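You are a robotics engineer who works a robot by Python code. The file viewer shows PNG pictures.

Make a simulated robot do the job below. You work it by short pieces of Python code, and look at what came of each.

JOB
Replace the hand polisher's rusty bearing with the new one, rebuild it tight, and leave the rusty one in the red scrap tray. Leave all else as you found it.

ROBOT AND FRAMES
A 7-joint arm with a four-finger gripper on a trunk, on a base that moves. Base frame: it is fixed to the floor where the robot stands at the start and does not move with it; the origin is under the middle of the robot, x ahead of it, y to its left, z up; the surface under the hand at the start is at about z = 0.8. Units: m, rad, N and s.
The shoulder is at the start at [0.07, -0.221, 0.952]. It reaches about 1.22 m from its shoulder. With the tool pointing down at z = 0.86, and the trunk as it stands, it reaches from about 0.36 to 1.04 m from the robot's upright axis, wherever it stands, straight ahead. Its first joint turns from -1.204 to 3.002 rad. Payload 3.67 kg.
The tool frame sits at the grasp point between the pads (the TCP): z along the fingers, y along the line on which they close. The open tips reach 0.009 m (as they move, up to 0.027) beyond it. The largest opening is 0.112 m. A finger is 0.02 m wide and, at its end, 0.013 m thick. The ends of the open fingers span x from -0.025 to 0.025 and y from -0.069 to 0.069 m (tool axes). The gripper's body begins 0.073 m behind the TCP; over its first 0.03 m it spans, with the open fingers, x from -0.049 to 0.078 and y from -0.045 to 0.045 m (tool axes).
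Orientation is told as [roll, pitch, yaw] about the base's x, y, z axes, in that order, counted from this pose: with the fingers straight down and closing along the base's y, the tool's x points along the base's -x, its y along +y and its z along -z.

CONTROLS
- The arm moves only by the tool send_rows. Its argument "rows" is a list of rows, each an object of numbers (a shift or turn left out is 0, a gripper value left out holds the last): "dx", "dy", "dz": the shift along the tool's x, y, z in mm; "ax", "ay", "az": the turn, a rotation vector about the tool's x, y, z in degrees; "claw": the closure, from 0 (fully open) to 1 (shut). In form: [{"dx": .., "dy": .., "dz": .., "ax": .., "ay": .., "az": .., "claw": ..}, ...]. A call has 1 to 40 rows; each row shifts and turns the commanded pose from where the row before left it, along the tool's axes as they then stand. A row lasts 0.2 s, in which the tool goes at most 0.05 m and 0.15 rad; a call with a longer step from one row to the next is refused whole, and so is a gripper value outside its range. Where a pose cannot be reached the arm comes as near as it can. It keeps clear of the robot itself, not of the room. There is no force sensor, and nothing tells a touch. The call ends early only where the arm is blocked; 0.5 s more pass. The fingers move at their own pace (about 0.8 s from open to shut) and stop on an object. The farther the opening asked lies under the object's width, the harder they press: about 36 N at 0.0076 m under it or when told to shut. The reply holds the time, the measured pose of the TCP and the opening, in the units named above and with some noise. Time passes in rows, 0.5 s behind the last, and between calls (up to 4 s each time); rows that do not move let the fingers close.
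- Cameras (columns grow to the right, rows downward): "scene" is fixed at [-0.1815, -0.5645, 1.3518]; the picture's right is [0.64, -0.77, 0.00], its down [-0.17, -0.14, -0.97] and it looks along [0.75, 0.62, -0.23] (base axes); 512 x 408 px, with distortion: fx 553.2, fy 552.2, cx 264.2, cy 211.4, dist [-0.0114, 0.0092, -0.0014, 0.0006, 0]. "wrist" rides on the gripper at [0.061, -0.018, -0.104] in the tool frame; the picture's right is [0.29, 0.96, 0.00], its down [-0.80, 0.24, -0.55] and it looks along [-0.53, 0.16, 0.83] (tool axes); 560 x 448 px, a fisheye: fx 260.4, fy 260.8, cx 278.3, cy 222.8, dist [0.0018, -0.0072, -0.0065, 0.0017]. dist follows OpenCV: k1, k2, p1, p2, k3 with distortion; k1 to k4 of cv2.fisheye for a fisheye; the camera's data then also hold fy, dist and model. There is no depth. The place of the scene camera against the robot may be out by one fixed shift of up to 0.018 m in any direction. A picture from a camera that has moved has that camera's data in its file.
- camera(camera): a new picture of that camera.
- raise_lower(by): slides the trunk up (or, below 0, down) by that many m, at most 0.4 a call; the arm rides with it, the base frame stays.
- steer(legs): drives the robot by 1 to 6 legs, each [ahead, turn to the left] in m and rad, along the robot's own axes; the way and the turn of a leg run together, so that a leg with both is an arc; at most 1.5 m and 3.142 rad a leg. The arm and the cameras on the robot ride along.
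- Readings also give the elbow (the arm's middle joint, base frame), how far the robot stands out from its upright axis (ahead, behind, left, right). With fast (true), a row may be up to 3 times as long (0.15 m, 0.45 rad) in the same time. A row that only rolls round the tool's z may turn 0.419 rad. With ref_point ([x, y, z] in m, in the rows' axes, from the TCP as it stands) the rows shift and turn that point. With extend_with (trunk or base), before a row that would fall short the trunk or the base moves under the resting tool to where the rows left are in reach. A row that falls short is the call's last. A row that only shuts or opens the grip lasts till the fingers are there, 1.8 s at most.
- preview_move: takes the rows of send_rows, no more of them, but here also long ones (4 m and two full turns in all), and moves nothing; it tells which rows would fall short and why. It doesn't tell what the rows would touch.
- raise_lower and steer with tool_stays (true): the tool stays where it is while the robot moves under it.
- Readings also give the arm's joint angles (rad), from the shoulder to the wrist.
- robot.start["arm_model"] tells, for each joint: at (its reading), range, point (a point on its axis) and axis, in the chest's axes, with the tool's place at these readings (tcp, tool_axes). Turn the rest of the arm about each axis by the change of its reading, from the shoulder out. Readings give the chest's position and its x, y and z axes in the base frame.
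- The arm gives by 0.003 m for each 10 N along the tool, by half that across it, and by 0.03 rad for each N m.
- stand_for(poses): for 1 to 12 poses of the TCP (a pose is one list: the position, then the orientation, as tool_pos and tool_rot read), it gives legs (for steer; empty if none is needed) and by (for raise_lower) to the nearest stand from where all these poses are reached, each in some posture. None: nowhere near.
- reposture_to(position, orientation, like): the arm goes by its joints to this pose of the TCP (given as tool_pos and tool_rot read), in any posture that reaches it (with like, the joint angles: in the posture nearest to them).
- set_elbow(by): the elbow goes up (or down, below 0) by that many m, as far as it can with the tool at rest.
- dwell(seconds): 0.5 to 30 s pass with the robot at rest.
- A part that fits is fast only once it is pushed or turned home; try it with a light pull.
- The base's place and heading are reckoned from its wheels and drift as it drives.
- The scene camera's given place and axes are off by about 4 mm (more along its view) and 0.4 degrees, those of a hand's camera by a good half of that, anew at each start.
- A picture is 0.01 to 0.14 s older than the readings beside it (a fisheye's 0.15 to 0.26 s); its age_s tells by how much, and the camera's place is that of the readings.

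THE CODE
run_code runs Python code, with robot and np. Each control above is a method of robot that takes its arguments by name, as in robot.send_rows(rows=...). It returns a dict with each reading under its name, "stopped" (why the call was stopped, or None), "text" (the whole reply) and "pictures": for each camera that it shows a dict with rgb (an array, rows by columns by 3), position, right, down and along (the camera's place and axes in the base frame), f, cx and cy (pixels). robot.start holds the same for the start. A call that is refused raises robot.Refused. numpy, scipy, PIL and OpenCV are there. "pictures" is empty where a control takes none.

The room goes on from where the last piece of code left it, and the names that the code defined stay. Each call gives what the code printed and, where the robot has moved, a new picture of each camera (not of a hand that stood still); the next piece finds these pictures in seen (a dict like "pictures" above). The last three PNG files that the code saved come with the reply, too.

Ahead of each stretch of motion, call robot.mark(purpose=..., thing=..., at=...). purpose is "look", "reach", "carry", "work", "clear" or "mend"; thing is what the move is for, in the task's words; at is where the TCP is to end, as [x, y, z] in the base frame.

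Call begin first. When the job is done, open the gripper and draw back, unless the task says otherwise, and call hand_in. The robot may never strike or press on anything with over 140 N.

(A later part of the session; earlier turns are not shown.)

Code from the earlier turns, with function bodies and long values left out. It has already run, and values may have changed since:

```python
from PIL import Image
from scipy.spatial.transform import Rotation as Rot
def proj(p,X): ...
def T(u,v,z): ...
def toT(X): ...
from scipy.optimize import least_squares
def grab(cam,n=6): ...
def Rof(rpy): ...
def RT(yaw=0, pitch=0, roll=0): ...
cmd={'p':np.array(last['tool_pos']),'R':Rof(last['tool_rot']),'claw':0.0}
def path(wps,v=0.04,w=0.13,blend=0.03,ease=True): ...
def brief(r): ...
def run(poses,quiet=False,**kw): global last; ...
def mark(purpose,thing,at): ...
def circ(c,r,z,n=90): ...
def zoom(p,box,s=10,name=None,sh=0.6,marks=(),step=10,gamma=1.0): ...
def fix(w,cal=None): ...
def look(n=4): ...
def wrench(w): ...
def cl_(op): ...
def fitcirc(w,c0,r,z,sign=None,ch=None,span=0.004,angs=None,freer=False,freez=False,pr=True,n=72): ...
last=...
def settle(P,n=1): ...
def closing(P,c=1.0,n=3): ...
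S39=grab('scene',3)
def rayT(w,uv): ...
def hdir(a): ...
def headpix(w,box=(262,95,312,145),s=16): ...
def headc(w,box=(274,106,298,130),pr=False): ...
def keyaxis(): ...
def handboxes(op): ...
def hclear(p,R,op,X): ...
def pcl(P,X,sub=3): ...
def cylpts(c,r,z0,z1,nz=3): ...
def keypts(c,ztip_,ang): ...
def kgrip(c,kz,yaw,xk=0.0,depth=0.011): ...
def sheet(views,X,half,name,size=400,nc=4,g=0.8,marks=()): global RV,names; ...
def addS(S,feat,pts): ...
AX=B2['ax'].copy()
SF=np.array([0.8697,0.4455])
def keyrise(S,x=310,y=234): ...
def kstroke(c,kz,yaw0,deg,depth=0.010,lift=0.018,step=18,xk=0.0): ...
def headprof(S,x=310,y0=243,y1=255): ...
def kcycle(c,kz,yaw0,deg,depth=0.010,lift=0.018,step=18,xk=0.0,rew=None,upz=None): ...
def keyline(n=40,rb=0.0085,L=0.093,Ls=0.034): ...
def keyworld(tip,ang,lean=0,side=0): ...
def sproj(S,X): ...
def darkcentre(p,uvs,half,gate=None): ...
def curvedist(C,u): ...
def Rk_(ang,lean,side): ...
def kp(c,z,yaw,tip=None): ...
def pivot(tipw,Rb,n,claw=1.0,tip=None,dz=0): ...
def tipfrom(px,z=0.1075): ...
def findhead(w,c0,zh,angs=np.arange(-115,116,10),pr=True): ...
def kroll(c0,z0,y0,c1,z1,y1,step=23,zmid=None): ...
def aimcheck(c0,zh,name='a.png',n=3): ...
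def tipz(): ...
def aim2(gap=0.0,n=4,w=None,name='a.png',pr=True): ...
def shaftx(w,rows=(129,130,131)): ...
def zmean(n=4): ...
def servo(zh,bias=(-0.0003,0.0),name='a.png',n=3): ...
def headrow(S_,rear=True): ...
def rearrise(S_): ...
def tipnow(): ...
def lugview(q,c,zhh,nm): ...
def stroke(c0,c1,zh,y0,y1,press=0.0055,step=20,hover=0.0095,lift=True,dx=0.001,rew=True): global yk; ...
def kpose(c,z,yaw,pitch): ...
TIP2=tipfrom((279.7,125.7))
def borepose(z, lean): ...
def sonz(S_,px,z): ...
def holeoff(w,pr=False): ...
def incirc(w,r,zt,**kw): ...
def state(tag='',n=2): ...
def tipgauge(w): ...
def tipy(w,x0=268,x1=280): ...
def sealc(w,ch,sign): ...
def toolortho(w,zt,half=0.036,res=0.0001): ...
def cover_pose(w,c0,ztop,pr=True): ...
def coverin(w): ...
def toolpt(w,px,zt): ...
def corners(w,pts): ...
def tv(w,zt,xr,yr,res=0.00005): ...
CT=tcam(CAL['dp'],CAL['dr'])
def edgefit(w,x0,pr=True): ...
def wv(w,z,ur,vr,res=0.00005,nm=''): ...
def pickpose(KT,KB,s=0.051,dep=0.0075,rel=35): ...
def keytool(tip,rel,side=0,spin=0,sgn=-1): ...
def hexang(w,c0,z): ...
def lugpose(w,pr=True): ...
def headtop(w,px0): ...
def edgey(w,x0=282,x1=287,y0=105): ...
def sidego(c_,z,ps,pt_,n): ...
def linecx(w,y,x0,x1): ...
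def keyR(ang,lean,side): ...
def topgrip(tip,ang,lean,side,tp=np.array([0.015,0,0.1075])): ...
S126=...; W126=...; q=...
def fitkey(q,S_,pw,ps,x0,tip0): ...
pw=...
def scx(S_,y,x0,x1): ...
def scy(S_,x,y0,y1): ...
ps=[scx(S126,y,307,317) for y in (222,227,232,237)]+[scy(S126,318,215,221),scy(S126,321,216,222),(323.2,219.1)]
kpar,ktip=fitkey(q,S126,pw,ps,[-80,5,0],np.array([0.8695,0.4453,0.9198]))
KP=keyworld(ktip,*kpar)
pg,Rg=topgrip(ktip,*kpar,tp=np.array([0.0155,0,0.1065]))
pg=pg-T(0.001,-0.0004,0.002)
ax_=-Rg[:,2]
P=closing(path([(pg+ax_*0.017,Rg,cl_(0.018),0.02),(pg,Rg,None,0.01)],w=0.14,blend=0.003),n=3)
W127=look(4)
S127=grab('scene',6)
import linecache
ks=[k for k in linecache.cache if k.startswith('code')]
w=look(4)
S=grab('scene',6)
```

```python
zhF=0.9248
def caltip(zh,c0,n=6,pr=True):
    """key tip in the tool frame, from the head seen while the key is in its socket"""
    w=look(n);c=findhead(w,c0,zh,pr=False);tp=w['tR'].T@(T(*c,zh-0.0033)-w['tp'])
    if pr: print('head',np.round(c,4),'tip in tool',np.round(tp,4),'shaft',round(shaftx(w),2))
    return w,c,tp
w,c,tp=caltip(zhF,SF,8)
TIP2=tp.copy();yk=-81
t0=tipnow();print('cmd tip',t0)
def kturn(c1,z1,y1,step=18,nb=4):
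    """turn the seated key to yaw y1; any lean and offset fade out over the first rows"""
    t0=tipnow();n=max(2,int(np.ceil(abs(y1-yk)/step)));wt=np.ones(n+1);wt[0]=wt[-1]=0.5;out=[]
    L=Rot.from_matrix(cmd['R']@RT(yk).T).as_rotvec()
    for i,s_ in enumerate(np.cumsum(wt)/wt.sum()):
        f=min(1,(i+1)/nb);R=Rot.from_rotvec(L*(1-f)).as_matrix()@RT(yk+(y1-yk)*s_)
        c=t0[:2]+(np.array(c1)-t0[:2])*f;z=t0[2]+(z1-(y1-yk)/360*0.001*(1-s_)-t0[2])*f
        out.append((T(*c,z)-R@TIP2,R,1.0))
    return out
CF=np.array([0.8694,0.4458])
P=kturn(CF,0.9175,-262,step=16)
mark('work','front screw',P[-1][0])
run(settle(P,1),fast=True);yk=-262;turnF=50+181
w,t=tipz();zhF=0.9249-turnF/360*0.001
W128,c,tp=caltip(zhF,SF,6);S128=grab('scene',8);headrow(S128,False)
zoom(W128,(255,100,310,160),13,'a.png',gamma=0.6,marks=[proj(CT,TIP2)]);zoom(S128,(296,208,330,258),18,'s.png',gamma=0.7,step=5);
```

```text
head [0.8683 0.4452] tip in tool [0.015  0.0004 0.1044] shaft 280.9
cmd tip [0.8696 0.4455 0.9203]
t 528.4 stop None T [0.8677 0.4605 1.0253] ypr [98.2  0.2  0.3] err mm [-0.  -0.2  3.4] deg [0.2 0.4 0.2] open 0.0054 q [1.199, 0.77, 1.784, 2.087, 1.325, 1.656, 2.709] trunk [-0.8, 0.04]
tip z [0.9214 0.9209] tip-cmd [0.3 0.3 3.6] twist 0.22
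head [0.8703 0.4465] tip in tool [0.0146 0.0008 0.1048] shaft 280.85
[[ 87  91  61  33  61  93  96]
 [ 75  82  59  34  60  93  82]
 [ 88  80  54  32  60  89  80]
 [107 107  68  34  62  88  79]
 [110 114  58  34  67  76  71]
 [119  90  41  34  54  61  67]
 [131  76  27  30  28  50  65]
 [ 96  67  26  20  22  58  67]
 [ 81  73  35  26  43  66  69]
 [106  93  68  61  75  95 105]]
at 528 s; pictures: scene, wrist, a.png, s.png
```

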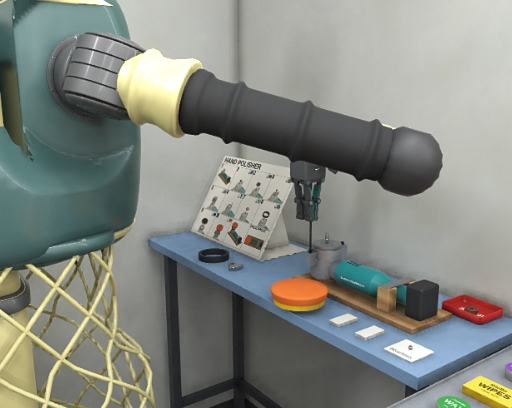

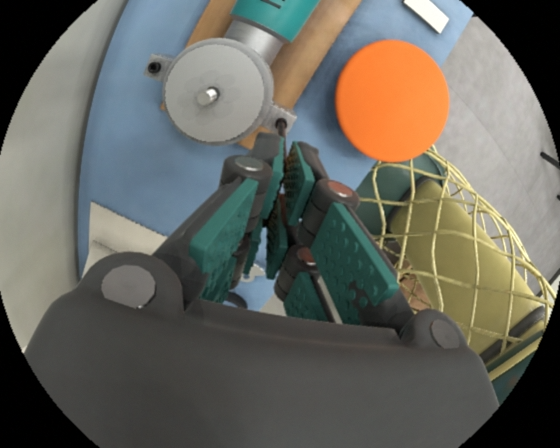

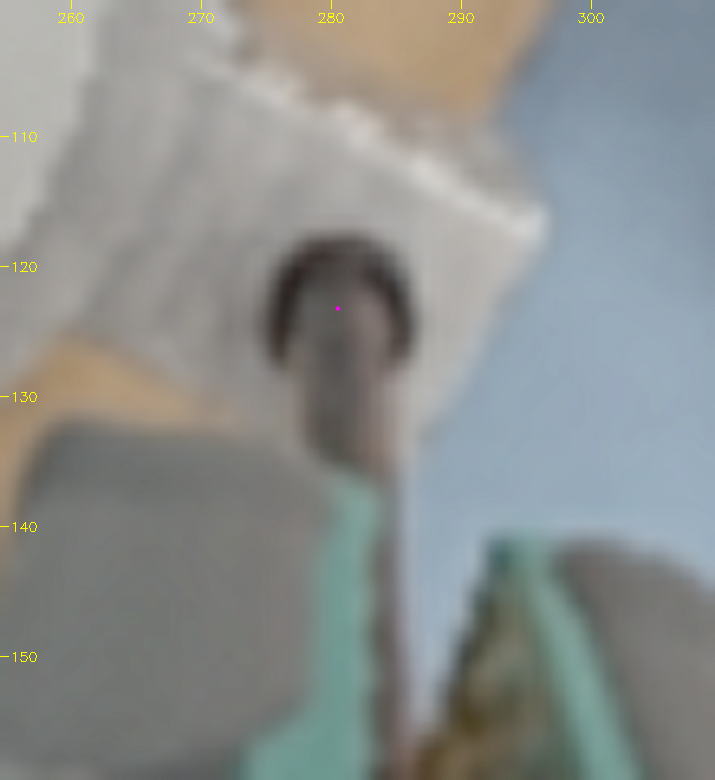

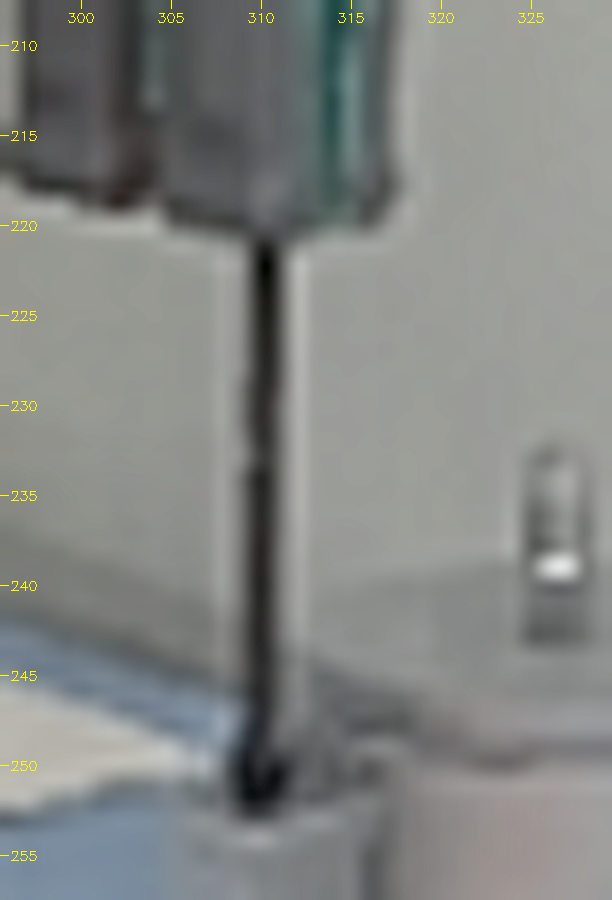

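```python
TIP2=np.array([0.0147,0.0006,0.1046])
def rewind(c0,zh,y0,gap=0.0008,top=0.0055):
    global yk
    t=tipnow();P=[kp(t[:2],z,yk)+(1.0,) for z in(zh-0.003,zh+0.002)]
    K=kroll(t[:2],zh+top,yk,c0,zh+top,y0,step=24)
    K[0]=(K[0][0]-[0,0,0.0005],K[0][1],1.0)
    for j,f in((-1,1.0),(-2,0.6),(-3,0.2)): K[j]=(K[j][0]-[0,0,f*(top-gap)],K[j][1],1.0)
    run(settle(P+K,1),fast=True,quiet=True);yk=y0
def aimk(zh,n=5,name='a.png'):
    w=look(n);t=toT(w['tp']+w['tR']@TIP2);t2=toT(np.array(last['tool_pos'])+Rof(last['tool_rot'])@TIP2);gap=max(0,(2*t[2]+t2[2])/3-zh)
    w,o=aim2(gap,w=w,name=name,pr=False)
    print('gap',round(gap*1000,1),'head-tip uv',np.round(o*1000,2),'tool',np.round((w['tR'].T@T(*o,0))[:2]*1000,2),'tip-cmd',np.round((t-tipnow())*1000,1),'shaft',round(shaftx(w),2));return w,o
mark('work','front screw',kp(CF,zhF-0.006,-262)[0])
CF0=np.array([0.8690,0.4458])
rewind(CF0,zhF,40)
W129,o=aimk(zhF)
```

```text
gap 3.6 head-tip uv [1.26 1.43] tool [-1.89  0.27] tip-cmd [-1.  -1.7  3. ] shaft 280.7
at 532 s; pictures: scene, wrist, a.png
```

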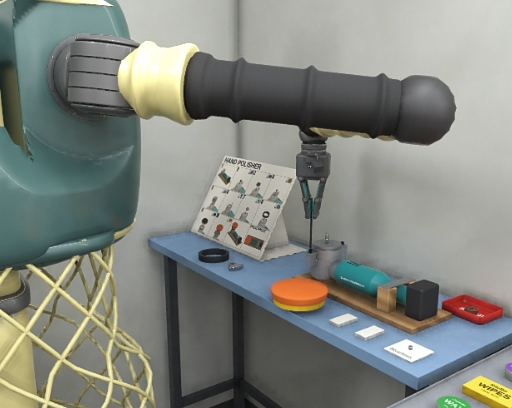

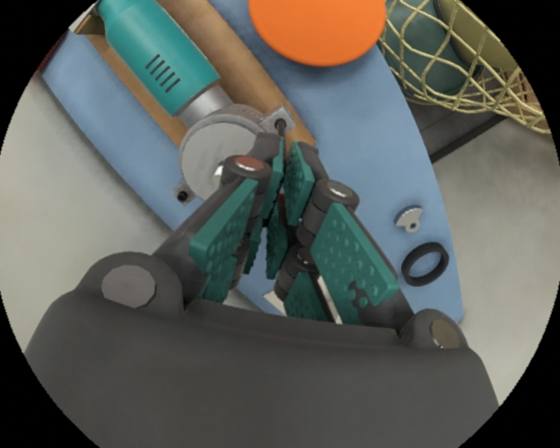

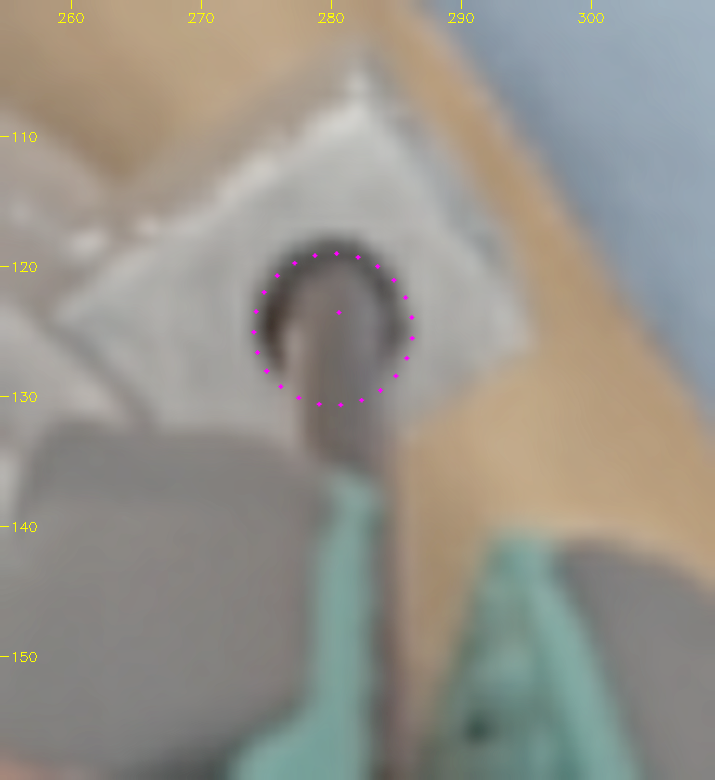

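```python
c=CF0+o*0.9
run([kp(c,zhF+0.0003,yk)+(1.0,),kp(c,zhF-0.0015,yk)+(1.0,)],quiet=True)
W130,o=aimk(zhF);print(c)
```

```text
gap 1.6 head-tip uv [-0.01 -0.09] tool [ 0.07 -0.07] tip-cmd [-0.7 -0.8  3.3] shaft 280.86
[0.8701 0.4471]
at 533 s; pictures: scene, wrist, a.png
```

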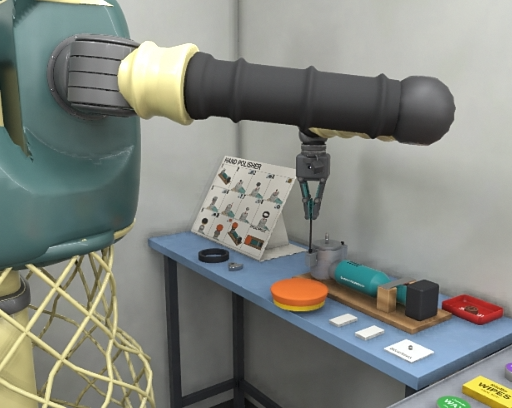

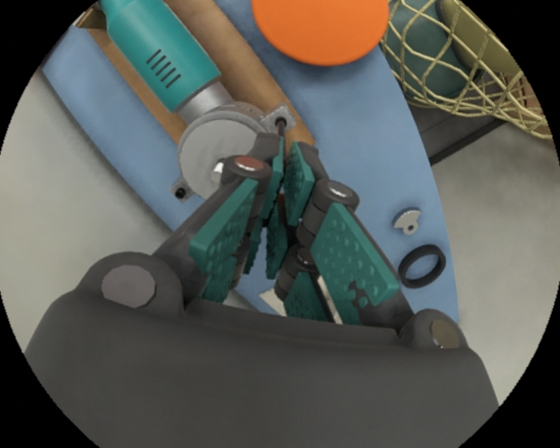

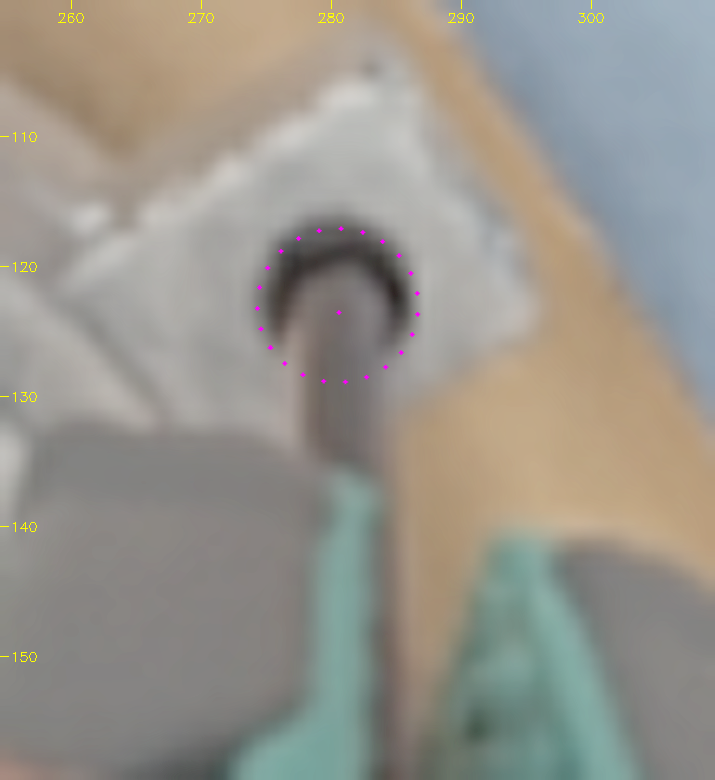

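```python
CF0=c.copy()
run([kp(c,zhF+d,yk)+(1.0,) for d in(-0.004,-0.0065,-0.008)],quiet=True)
w,t=tipz();W131,c_,tp=caltip(zhF,SF,5);print(toT(W131['tp']+W131['tR']@TIP2))
zoom(W131,(255,100,310,160),13,'a.png',gamma=0.55,marks=[proj(CT,TIP2)]);
```

```text
tip z [0.9207 0.9218] tip-cmd [-0.7 -1.   5. ] twist 0.09
head [0.8691 0.4453] tip in tool [ 0.0154 -0.0002  0.1043] shaft 280.49
[0.8691 0.4463 0.9207]
at 534 s; pictures: scene, wrist, a.png
```

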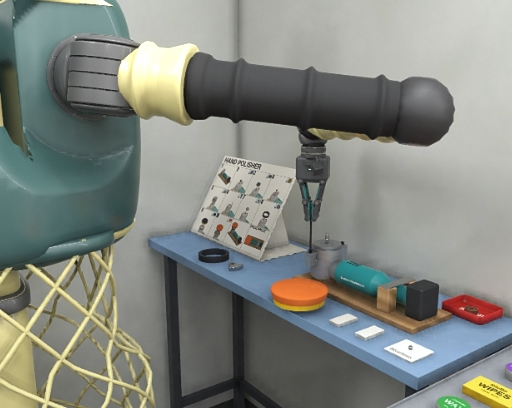

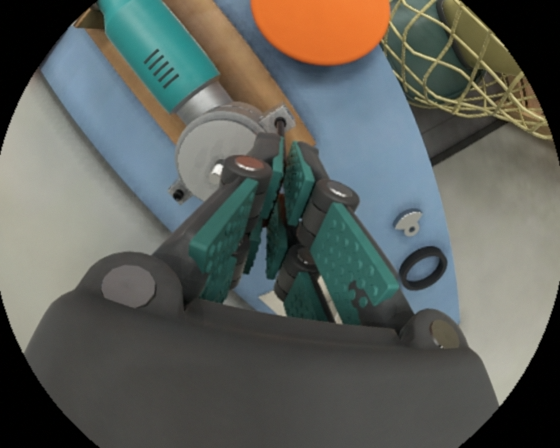

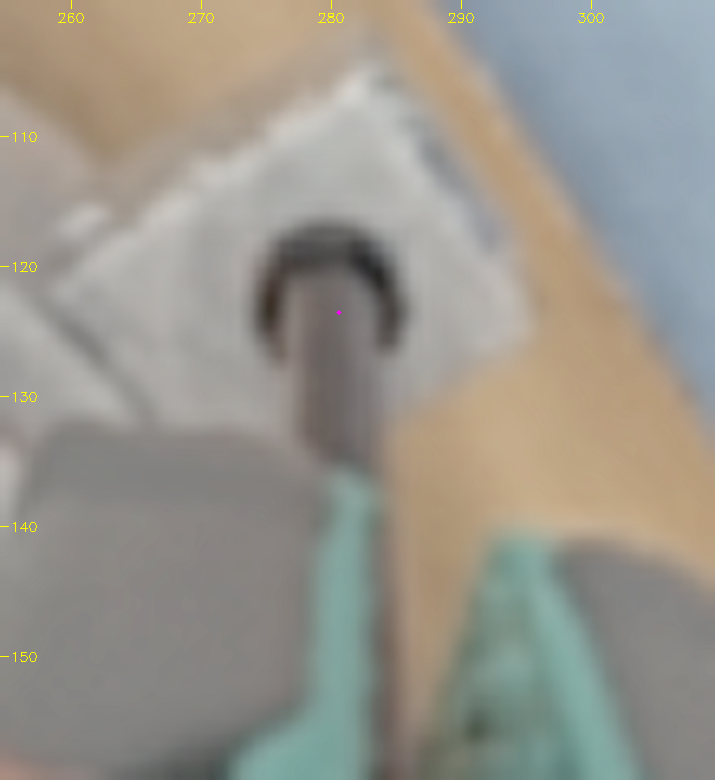

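```python
def zt(n=8):
    ws=[fix(grab('wrist',1)) for i in range(n)];z=np.mean([toT(w['tp']+w['tR']@TIP2) for w in ws],0)
    a=np.degrees(Rot.from_matrix(Rot.from_matrix([w['tR'] for w in ws]).mean().as_matrix()@cmd['R'].T).as_rotvec())[2]
    print('yaw',yk,'tip',np.round(z,4),'tip-cmd',np.round((z-tipnow())*1000,1),'twist',round(a,2),'open',last['opening']);return z,a
zt()
turnF+=300;zhF=0.9249-turnF/360*0.001
run(kturn(CF,zhF-0.0072,-262,step=19,nb=8),fast=True,quiet=True);yk=-262
zt();w,c_,tp=caltip(zhF,SF,5)
TIP2[:2]=(TIP2[:2]+tp[:2])/2
rewind(CF0,zhF,40,gap=0.0)
S132=grab('scene',10);headrow(S132,False)
W132,o=aimk(zhF)
```

```text
yaw 40 tip [0.8691 0.4463 0.9207] tip-cmd [-1.1 -0.8  4.4] twist 0.15 open 0.0054
yaw -262 tip [0.8701 0.4467 0.9201] tip-cmd [0.7 0.9 3.9] twist 0.35 open 0.0054
head [0.8705 0.4473] tip in tool [0.0142 0.0002 0.1046] shaft 280.27
[[ 90  95  63  34  66  93  95]
 [ 78  87  61  33  64  93  82]
 [ 88  83  56  31  59  90  81]
 [104 101  64  34  63  89  82]
 [106 105  71  57  71  74  73]
 [116  92  62  52  48  63  65]
 [129  73  30  34  28  54  65]
 [ 95  56  20  21  22  57  71]
 [ 82  69  34  21  37  64  73]
 [107  91  66  59  75  96 106]]
gap 3.2 head-tip uv [-0.55 -0.5 ] tool [ 0.74 -0.03] tip-cmd [0.8 0.2 3.3] shaft 280.94
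at 541 s; pictures: scene, wrist, a.png
```

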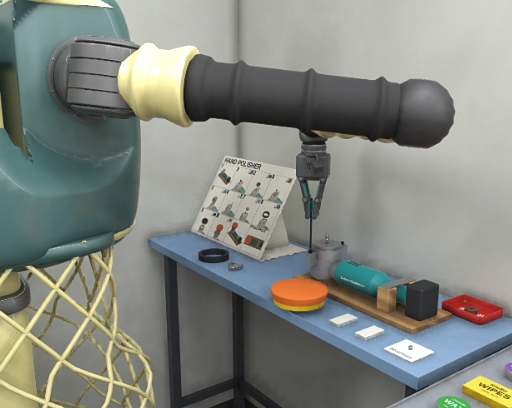

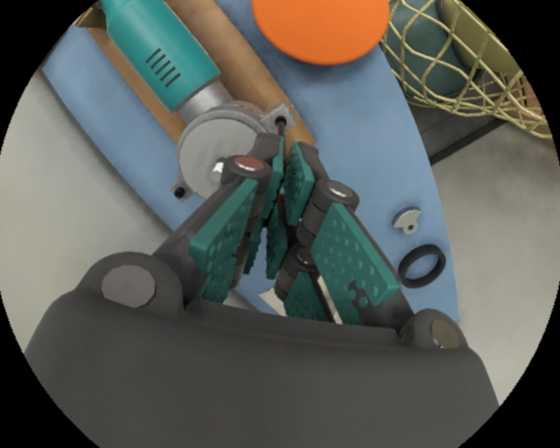

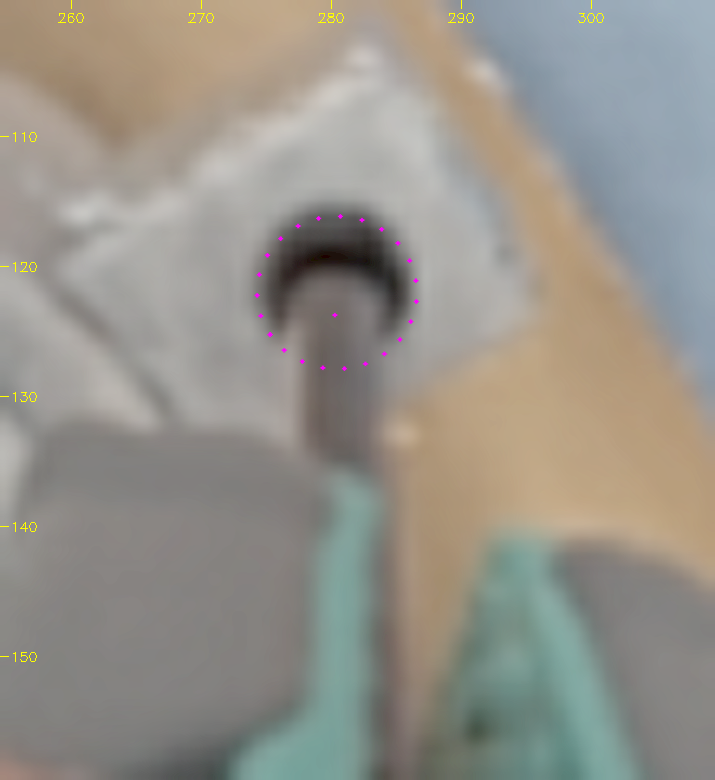

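```python
def seatk(c,zh):
    run([kp(c,zh+d,yk)+(1.0,) for d in(-0.0003,-0.002,-0.0045,-0.007,-0.008)],quiet=True)
    z,a=zt(6);print('depth',round((zh-z[2])*1000,1));return zh-z[2]
c=CF0+o*0.9;d=seatk(c,zhF)
if d>0.0024:
    CF0=(CF0+c)/2;turnF+=300;zhF=0.9249-turnF/360*0.001
    run(kturn(CF+[0.0002,0.0002],zhF-0.0072,-262,step=19,nb=8),fast=True,quiet=True);yk=-262
    zt();w,c_,tp=caltip(zhF,SF,5);TIP2[:2]=(TIP2[:2]+tp[:2])/2
    rewind(CF0,zhF,40,gap=0.0)
    S133=grab('scene',12);headrow(S133,False)
    W133,o=aimk(zhF)
else: W133,o=aimk(zhF)
print(turnF,TIP2)
```

```text
yaw 40 tip [0.8699 0.4464 0.9208] tip-cmd [ 0.2 -0.2  5.4] twist 0.29 open 0.0054
depth 2.6
yaw -262 tip [0.8699 0.4457 0.918 ] tip-cmd [ 0.3 -0.3  2.6] twist 0.1 open 0.0054
head [0.8708 0.4457] tip in tool [ 0.0145 -0.0005  0.1033] shaft 279.58
[[ 90  97  48  35  89  93  95]
 [ 78  88  46  35  91  90  84]
 [ 89  83  43  34  90  89  82]
 [103  98  48  33  85  88  84]
 [107 105  50  33  82  76  78]
 [118  98  45  28  70  71  72]
 [132  72  21  16  25  58  69]
 [ 96  59  23  21  23  58  73]
 [ 80  65  34  25  37  61  73]
 [108  91  64  57  74  96 106]]
gap 1.9 head-tip uv [ 0.13 -0.72] tool [ 0.37 -0.63] tip-cmd [-0.7  0.1  1.9] shaft 280.39
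831 [ 0.0145 -0.      0.1046]
at 550 s; pictures: scene, wrist, a.png
```

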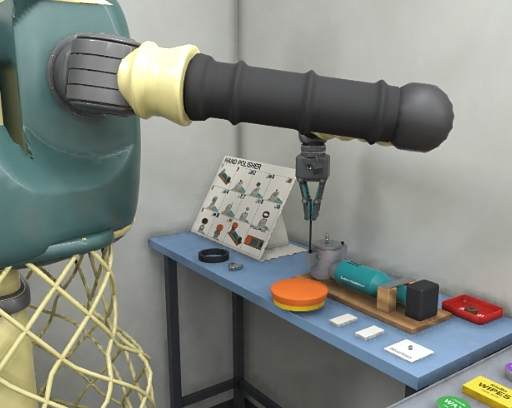

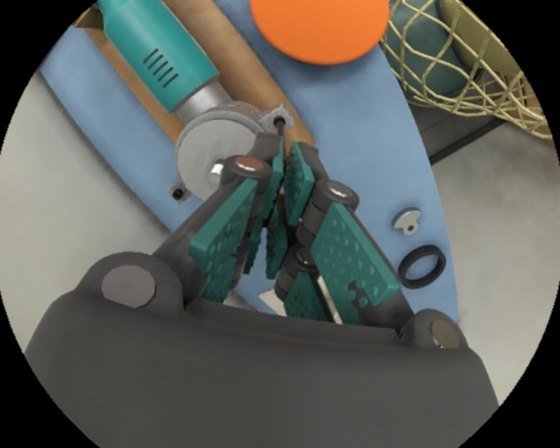

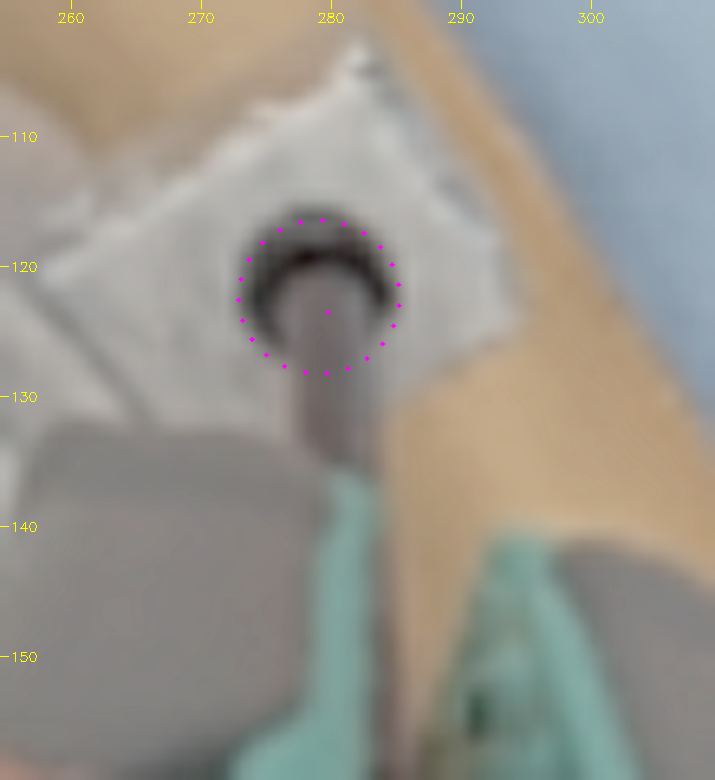

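```python
def covercam(w):
    """camera height above the cover top, from the size of the spigot's circle"""
    g=w['rgb'].astype(float).mean(2);return g
for nm,q in (('W128',W128),('w831',w)):
    b=fitcirc(q,AX,0.039,0.928,span=0.002,sign=-1);print(nm,b['c'],b.get('r'),toT(q['tp']))
Image.fromarray(np.hstack([zoom(q,(150,25,310,160),4,marks=proj(q,circ(AX,0.039,0.928,24))) for q in (W128,w)])).save('a.png')
Image.fromarray(np.hstack([zoom(s_,(302,242,318,256),22,None,sh=0.0,gamma=0.7,step=5) for s_ in(S39,S128,S132,S133)])).save('s.png')
headrow(S39,False)
```

```text
centre [0.9287 0.4441] r 0.039 z 0.928 mad 0.51 72
W128 [0.9287 0.4441] 0.039 [0.8696 0.4606 1.0258]
centre [0.9275 0.442 ] r 0.039 z 0.928 mad 0.48 68
w831 [0.9275 0.442 ] 0.039 [0.8689 0.4599 1.0227]
[[ 94  93  95  97 101 100 105]
 [ 82  84  91 102 102  97  89]
 [ 94  83  84 100 102  96  83]
 [111 108 104  95  95  98  88]
 [115 117 113  97  88  86  96]
 [126 117 101  88  83  75  69]
 [137  92  40  41  46  59  63]
 [102  63  22  28  26  51  66]
 [ 78  54  20  17  22  59  67]
 [114  93  66  63  74  95 103]]
at 550 s; pictures: a.png, s.png
```

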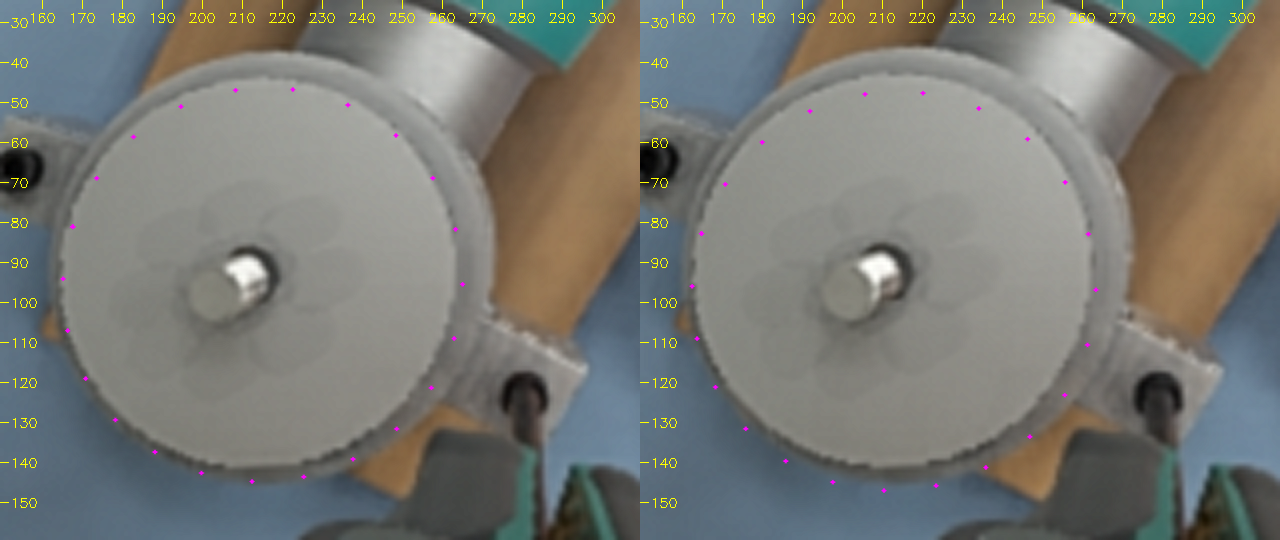

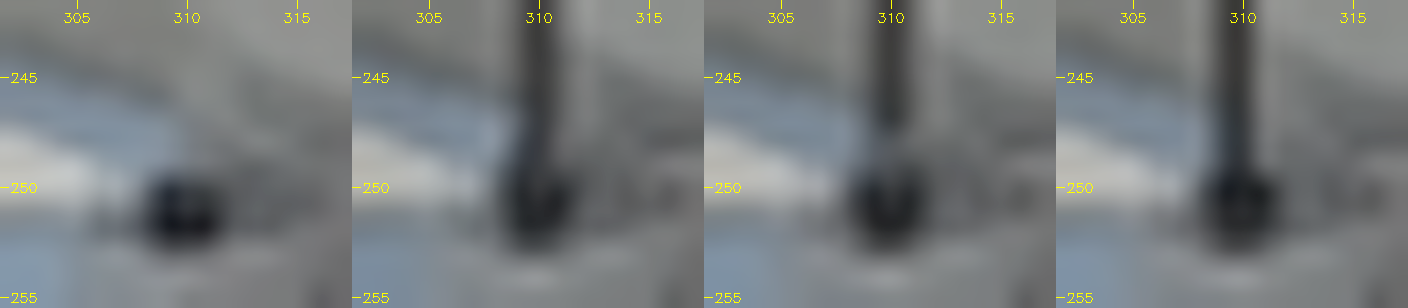

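```python
def camh(q,c0=None,angs=None,pr=True):
    """height of the key's tip from the size of the cover's top (hand taken as upright)"""
    b=fitcirc(q,AX if c0 is None else c0,0.039,0.928,span=0.003,sign=-1,pr=False,angs=angs)
    b=fitcirc(q,b['c'],0.039,0.928,span=0.0012,sign=-1,pr=False,freez=True,angs=angs,n=120)
    h=toT(q['tp']+q['tR']@TIP2)[2]-b['z']+0.928
    if pr: print('tip z by picture',round(h,4),'centre',np.round(b['c'],4))
    return h
w831=w
for q in (W128,w831): camh(q)
for q in (W129,W130,W131,W132,W133): camh(q,angs=np.arange(0,360,3)[(np.arange(0,360,3)>150)|(np.arange(0,360,3)<0)])
def fr(S_):
    g=S_['rgb'].astype(float).mean(2);return [round(float(g[247:252,x].sum()),0) for x in (308,311)]
print([fr(s_) for s_ in (S39,S128,S132,S133)])
```

```text
tip z by picture 0.9242 centre [0.9289 0.4443]
tip z by picture 0.9223 centre [0.9291 0.4427]
tip z by picture 0.9314 centre [0.9292 0.4492]
tip z by picture 0.9293 centre [0.9291 0.4485]
tip z by picture 0.9253 centre [0.929  0.4479]
tip z by picture 0.9184 centre [0.9214 0.4434]
tip z by picture 0.9256 centre [0.9288 0.4483]
[[497.0, 338.0], [453.0, 233.0], [428.0, 231.0], [433.0, 284.0]]
at 550 s; pictures: none, as the robot has not moved
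```

```python
TIP2[:2]=[0.0144,0.00015]
w,o=aim2(0.0015,w=W133,name=None)
c=tipnow()[:2]+o*0.9;print(c)
d=seatk(c,zhF)
def turnk(deg,c1,step=19,nb=8,press=0.0072):
    global yk
    run(kturn(c1,zh_+(-deg)/360*0.001-press,yk-deg,step=step,nb=nb),fast=True,quiet=True);yk-=deg
    return zt(6)
if d>0.0024:
    zh_=zhF
    for deg,st in ((215,19),(45,12),(42,12)):
        z,a=turnk(deg,CF+[0.0002,0.0001],step=st,nb=8 if deg>100 else 2);turnF+=deg;zh_-=deg/360*0.001
        if a>0.8 or last['opening']>0.0062: break
    zhF=zh_
W134,c_,tp=caltip(zhF,SF,5);camh(W134);zoom(W134,(255,100,310,160),13,'a.png',gamma=0.55,marks=[proj(CT,TIP2)]);print(turnF)
```

```text
tip [0.8692 0.4472 0.9245] offset uv mm [ 0.13 -0.99] tool xy [ 0.54 -0.84]
[0.87   0.4462]
yaw 40 tip [0.87   0.4456 0.9193] tip-cmd [ 0.1 -0.6  4.7] twist 0.24 open 0.0054
depth 3.3
yaw -175 tip [0.87   0.4458 0.9191] tip-cmd [ 0.4 -0.1  4.3] twist -0.04 open 0.0054
yaw -220 tip [0.8701 0.4463 0.9182] tip-cmd [0.5 0.4 3.5] twist -0.01 open 0.0054
yaw -262 tip [0.8696 0.4473 0.9191] tip-cmd [0.  1.4 4.6] twist 0.25 open 0.0054
head [0.87   0.4479] tip in tool [ 0.0138 -0.0003  0.1053] shaft 279.62
tip z by picture 0.9215 centre [0.9288 0.4479]
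1133
at 558 s; pictures: scene, wrist, a.png
```

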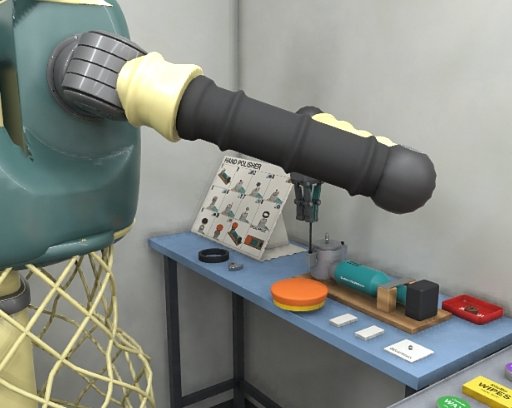

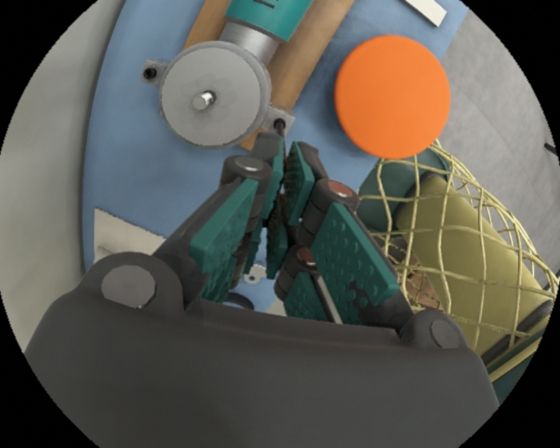

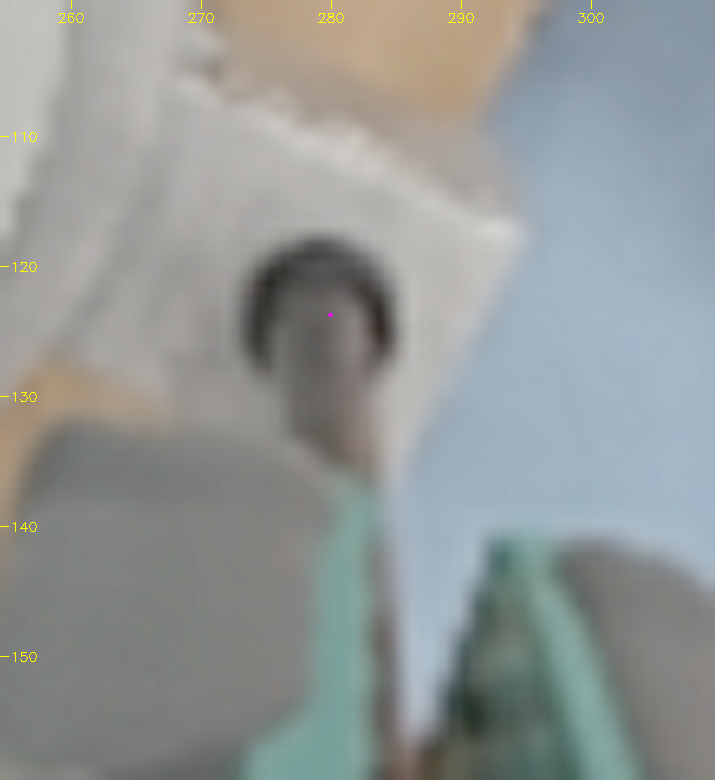

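```python
CF0=np.array([0.8699,0.4465])
rewind(CF0,zhF,40,gap=0.0)
S135=grab('scene',12);headrow(S135,False)
W135,o=aimk(zhF);camh(W135,angs=np.arange(153,360,3))
print(W135['rgb'][113:128,279:282].mean((1,2)).round().astype(int))
```

```text
[[ 90  94  81  34  56  95  96]
 [ 77  85  72  33  56  93  82]
 [ 88  84  65  31  55  91  81]
 [104 103  78  33  55  88  81]
 [106 110  82  35  62  69  71]
 [118 108  63  31  55  63  64]
 [132  88  31  26  34  55  64]
 [ 98  60  23  29  29  59  73]
 [ 84  57  21  16  22  64  78]
 [108  86  56  53  62  94 106]]
gap 2.5 head-tip uv [0.42 0.61] tool [-0.72  0.2 ] tip-cmd [ 0.2 -1.8  2.4] shaft 280.19
tip z by picture 0.9257 centre [0.9298 0.4473]
[139 136 130 114  78  46  31  25  40  54  60  61  60  59  58]
at 562 s; pictures: scene, wrist, a.png
```

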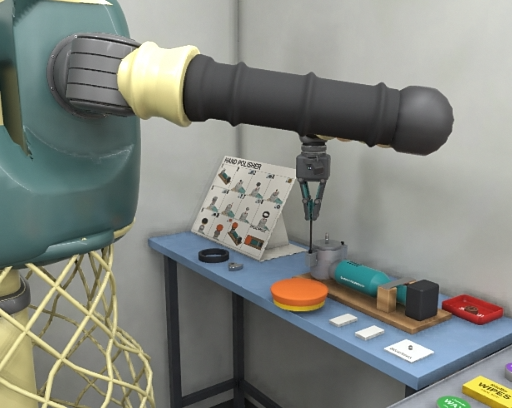

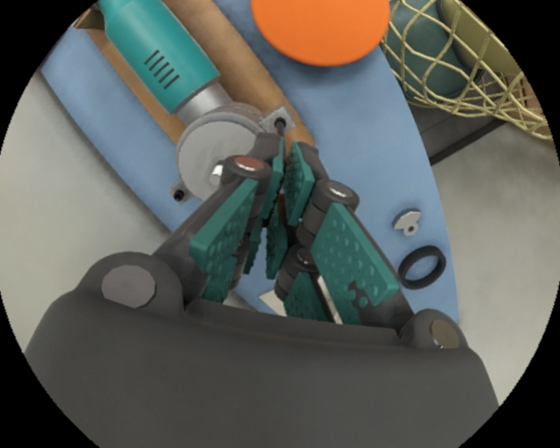

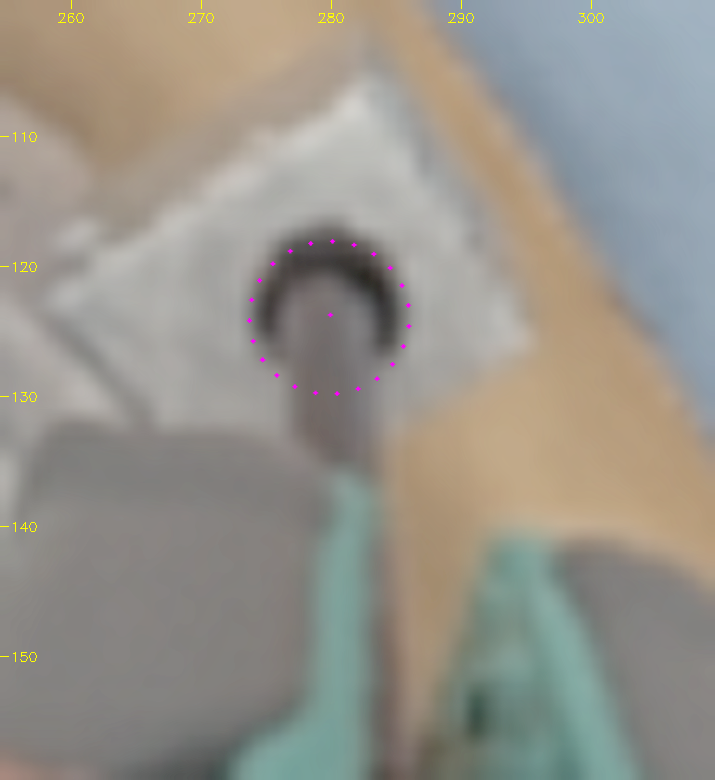

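```python
p_old=cmd['p'].copy()
TIP2[:2]=[0.0137,0.0000]
w,o=aim2(0.002,w=W135,name=None)
c=tipnow()[:2]+o*0.9;print(c)
d=seatk(c,zhF)
if d>0.0024:
    zh_=zhF;cc=c.copy()
    for i in range(10):
        deg=40 if i==0 else 24
        cc=cc+(CF+[0.0002,0.0001]-cc)*0.3
        z,a=turnk(deg,cc,step=10 if i==0 else 8,nb=2);turnF+=deg;zh_-=deg/360*0.001
        if a>0.75 or last['opening']>0.0062: break
    zhF=zh_
W136,c_,tp=caltip(zhF,SF,5);zoom(W136,(235,100,325,190),9,'a.png',gamma=0.55,marks=[proj(CT,TIP2)]);print(turnF);brief(last)
```

```text
tip [0.8707 0.445  0.9241] offset uv mm [-0.22  0.23] tool xy [0.02 0.32]
[0.8703 0.447 ]
yaw 40 tip [0.8699 0.446  0.9196] tip-cmd [-0.4 -1.1  5.9] twist 0.17 open 0.0054
depth 2.1
head [0.87   0.4459] tip in tool [ 0.0137 -0.0001  0.1057] shaft 280.12
1133
t 562.7 stop None T [0.88   0.4551 1.0218] ypr [40.  -0.1  0.3] err mm [-0.9 -0.8  3.4] deg [ 0.2  0.2 -0. ] open 0.0054 q [1.381, 0.784, 1.566, 2.061, 1.391, 1.511, -2.555] trunk [-0.8, 0.04]
at 563 s; pictures: scene, wrist, a.png
```

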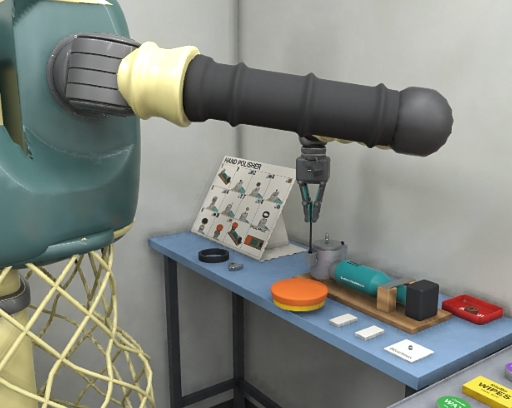

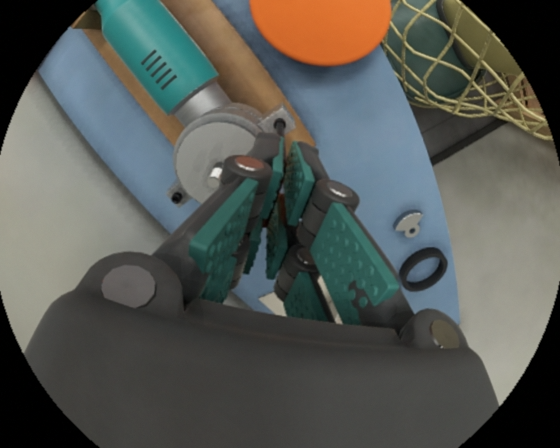

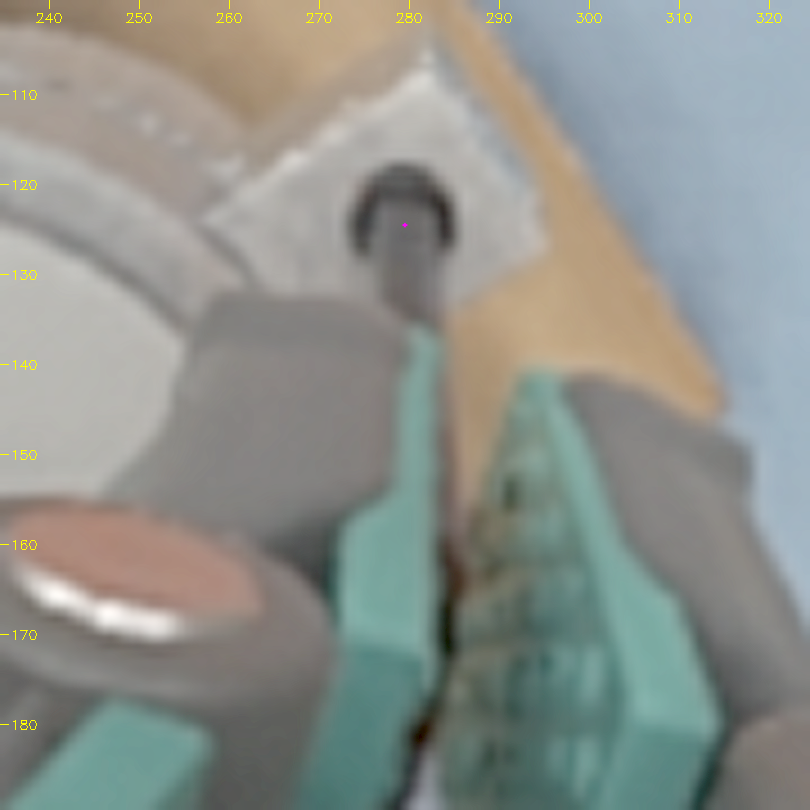

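```python
camh(W136,angs=np.arange(153,360,3));z,a=zt(6)
if zhF-z[2]>0.0018:
    zh_=zhF;cc=c.copy()
    for i in range(10):
        deg=40 if i==0 else 24
        cc=cc+(CF+[0.0002,0.0001]-cc)*0.3
        z,a=turnk(deg,cc,step=10 if i==0 else 8,nb=2);turnF+=deg;zh_-=deg/360*0.001
        if a>0.75 or last['opening']>0.0062: break
    zhF=zh_
W137,c_,tp=caltip(zhF,SF,5);zoom(W137,(235,100,325,190),9,'a.png',gamma=0.55,marks=[proj(CT,TIP2)]);print(turnF);brief(last)
```

```text
tip z by picture 0.9213 centre [0.9295 0.4478]
yaw 40 tip [0.8699 0.446  0.9196] tip-cmd [-0.4 -1.1  5.9] twist 0.17 open 0.0054
yaw 0 tip [0.8715 0.4446 0.9186] tip-cmd [ 1.4 -2.1  4.2] twist 1.62 open 0.0056
head [0.8715 0.445 ] tip in tool [0.0136 0.0004 0.1049] shaft 280.66
1173
t 564.2 stop None T [0.882  0.4458 1.0232] ypr [1.4 0.1 0. ] err mm [-1.8 -0.9  4.2] deg [ 0.  -0.1  1.4] open 0.0056 q [1.36, 0.799, 1.599, 2.063, 1.381, 1.532, -1.899] trunk [-0.8, 0.04]
at 564 s; pictures: scene, wrist, a.png
```

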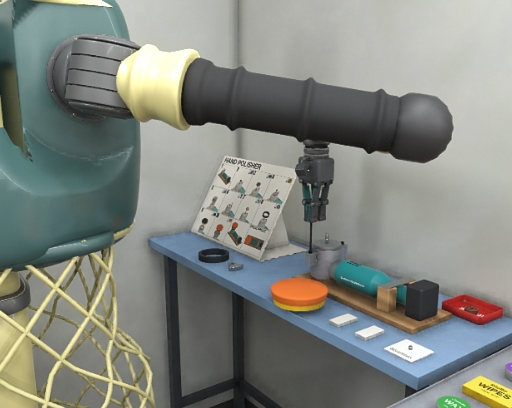

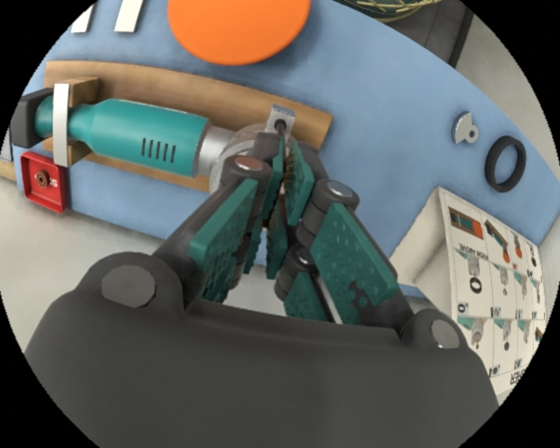

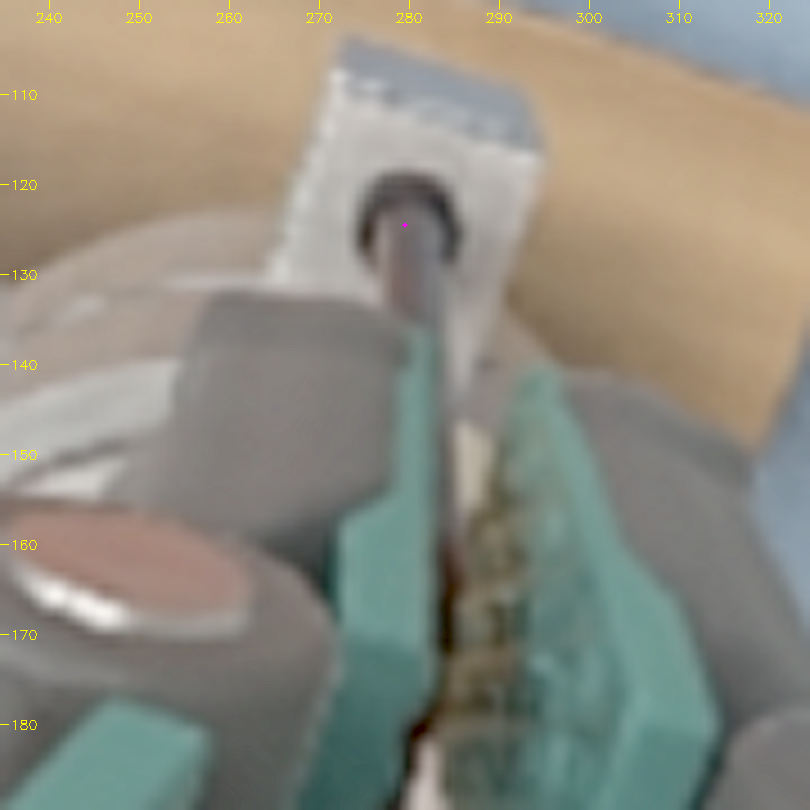

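```python
zh_=zhF
for i in range(3):
    z,a=turnk(6,cc,step=3,nb=2);turnF+=6
    if a>2.8 or last['opening']>0.0075: break
W138,c_,tp=caltip(zhF,SF,5);Image.fromarray(np.hstack([zoom(w_,(250,100,320,200),8,gamma=0.55,marks=[proj(CT,TIP2)]) for w_ in(W137,W138)])).save('a.png');print(turnF);brief(last)
```

```text
yaw -6 tip [0.8697 0.4453 0.9183] tip-cmd [-0.4 -1.4  3.9] twist 1.49 open 0.0056
yaw -12 tip [0.8707 0.4455 0.9199] tip-cmd [ 0.6 -1.2  5.4] twist 1.84 open 0.0056
yaw -18 tip [0.8702 0.4447 0.9178] tip-cmd [ 0.1 -2.   3.4] twist 1.82 open 0.0056
head [0.8708 0.4444] tip in tool [ 0.0131 -0.0001  0.1041] shaft 280.39
1191
t 567.0 stop None T [0.8815 0.4421 1.0226] ypr [-16.1   0.1   0.1] err mm [-1.6 -0.3  3.6] deg [ 0.  -0.1  1.9] open 0.0056 q [1.351, 0.81, 1.613, 2.07, 1.379, 1.538, -1.597] trunk [-0.8, 0.04]
at 567 s; pictures: scene, wrist, a.png
```

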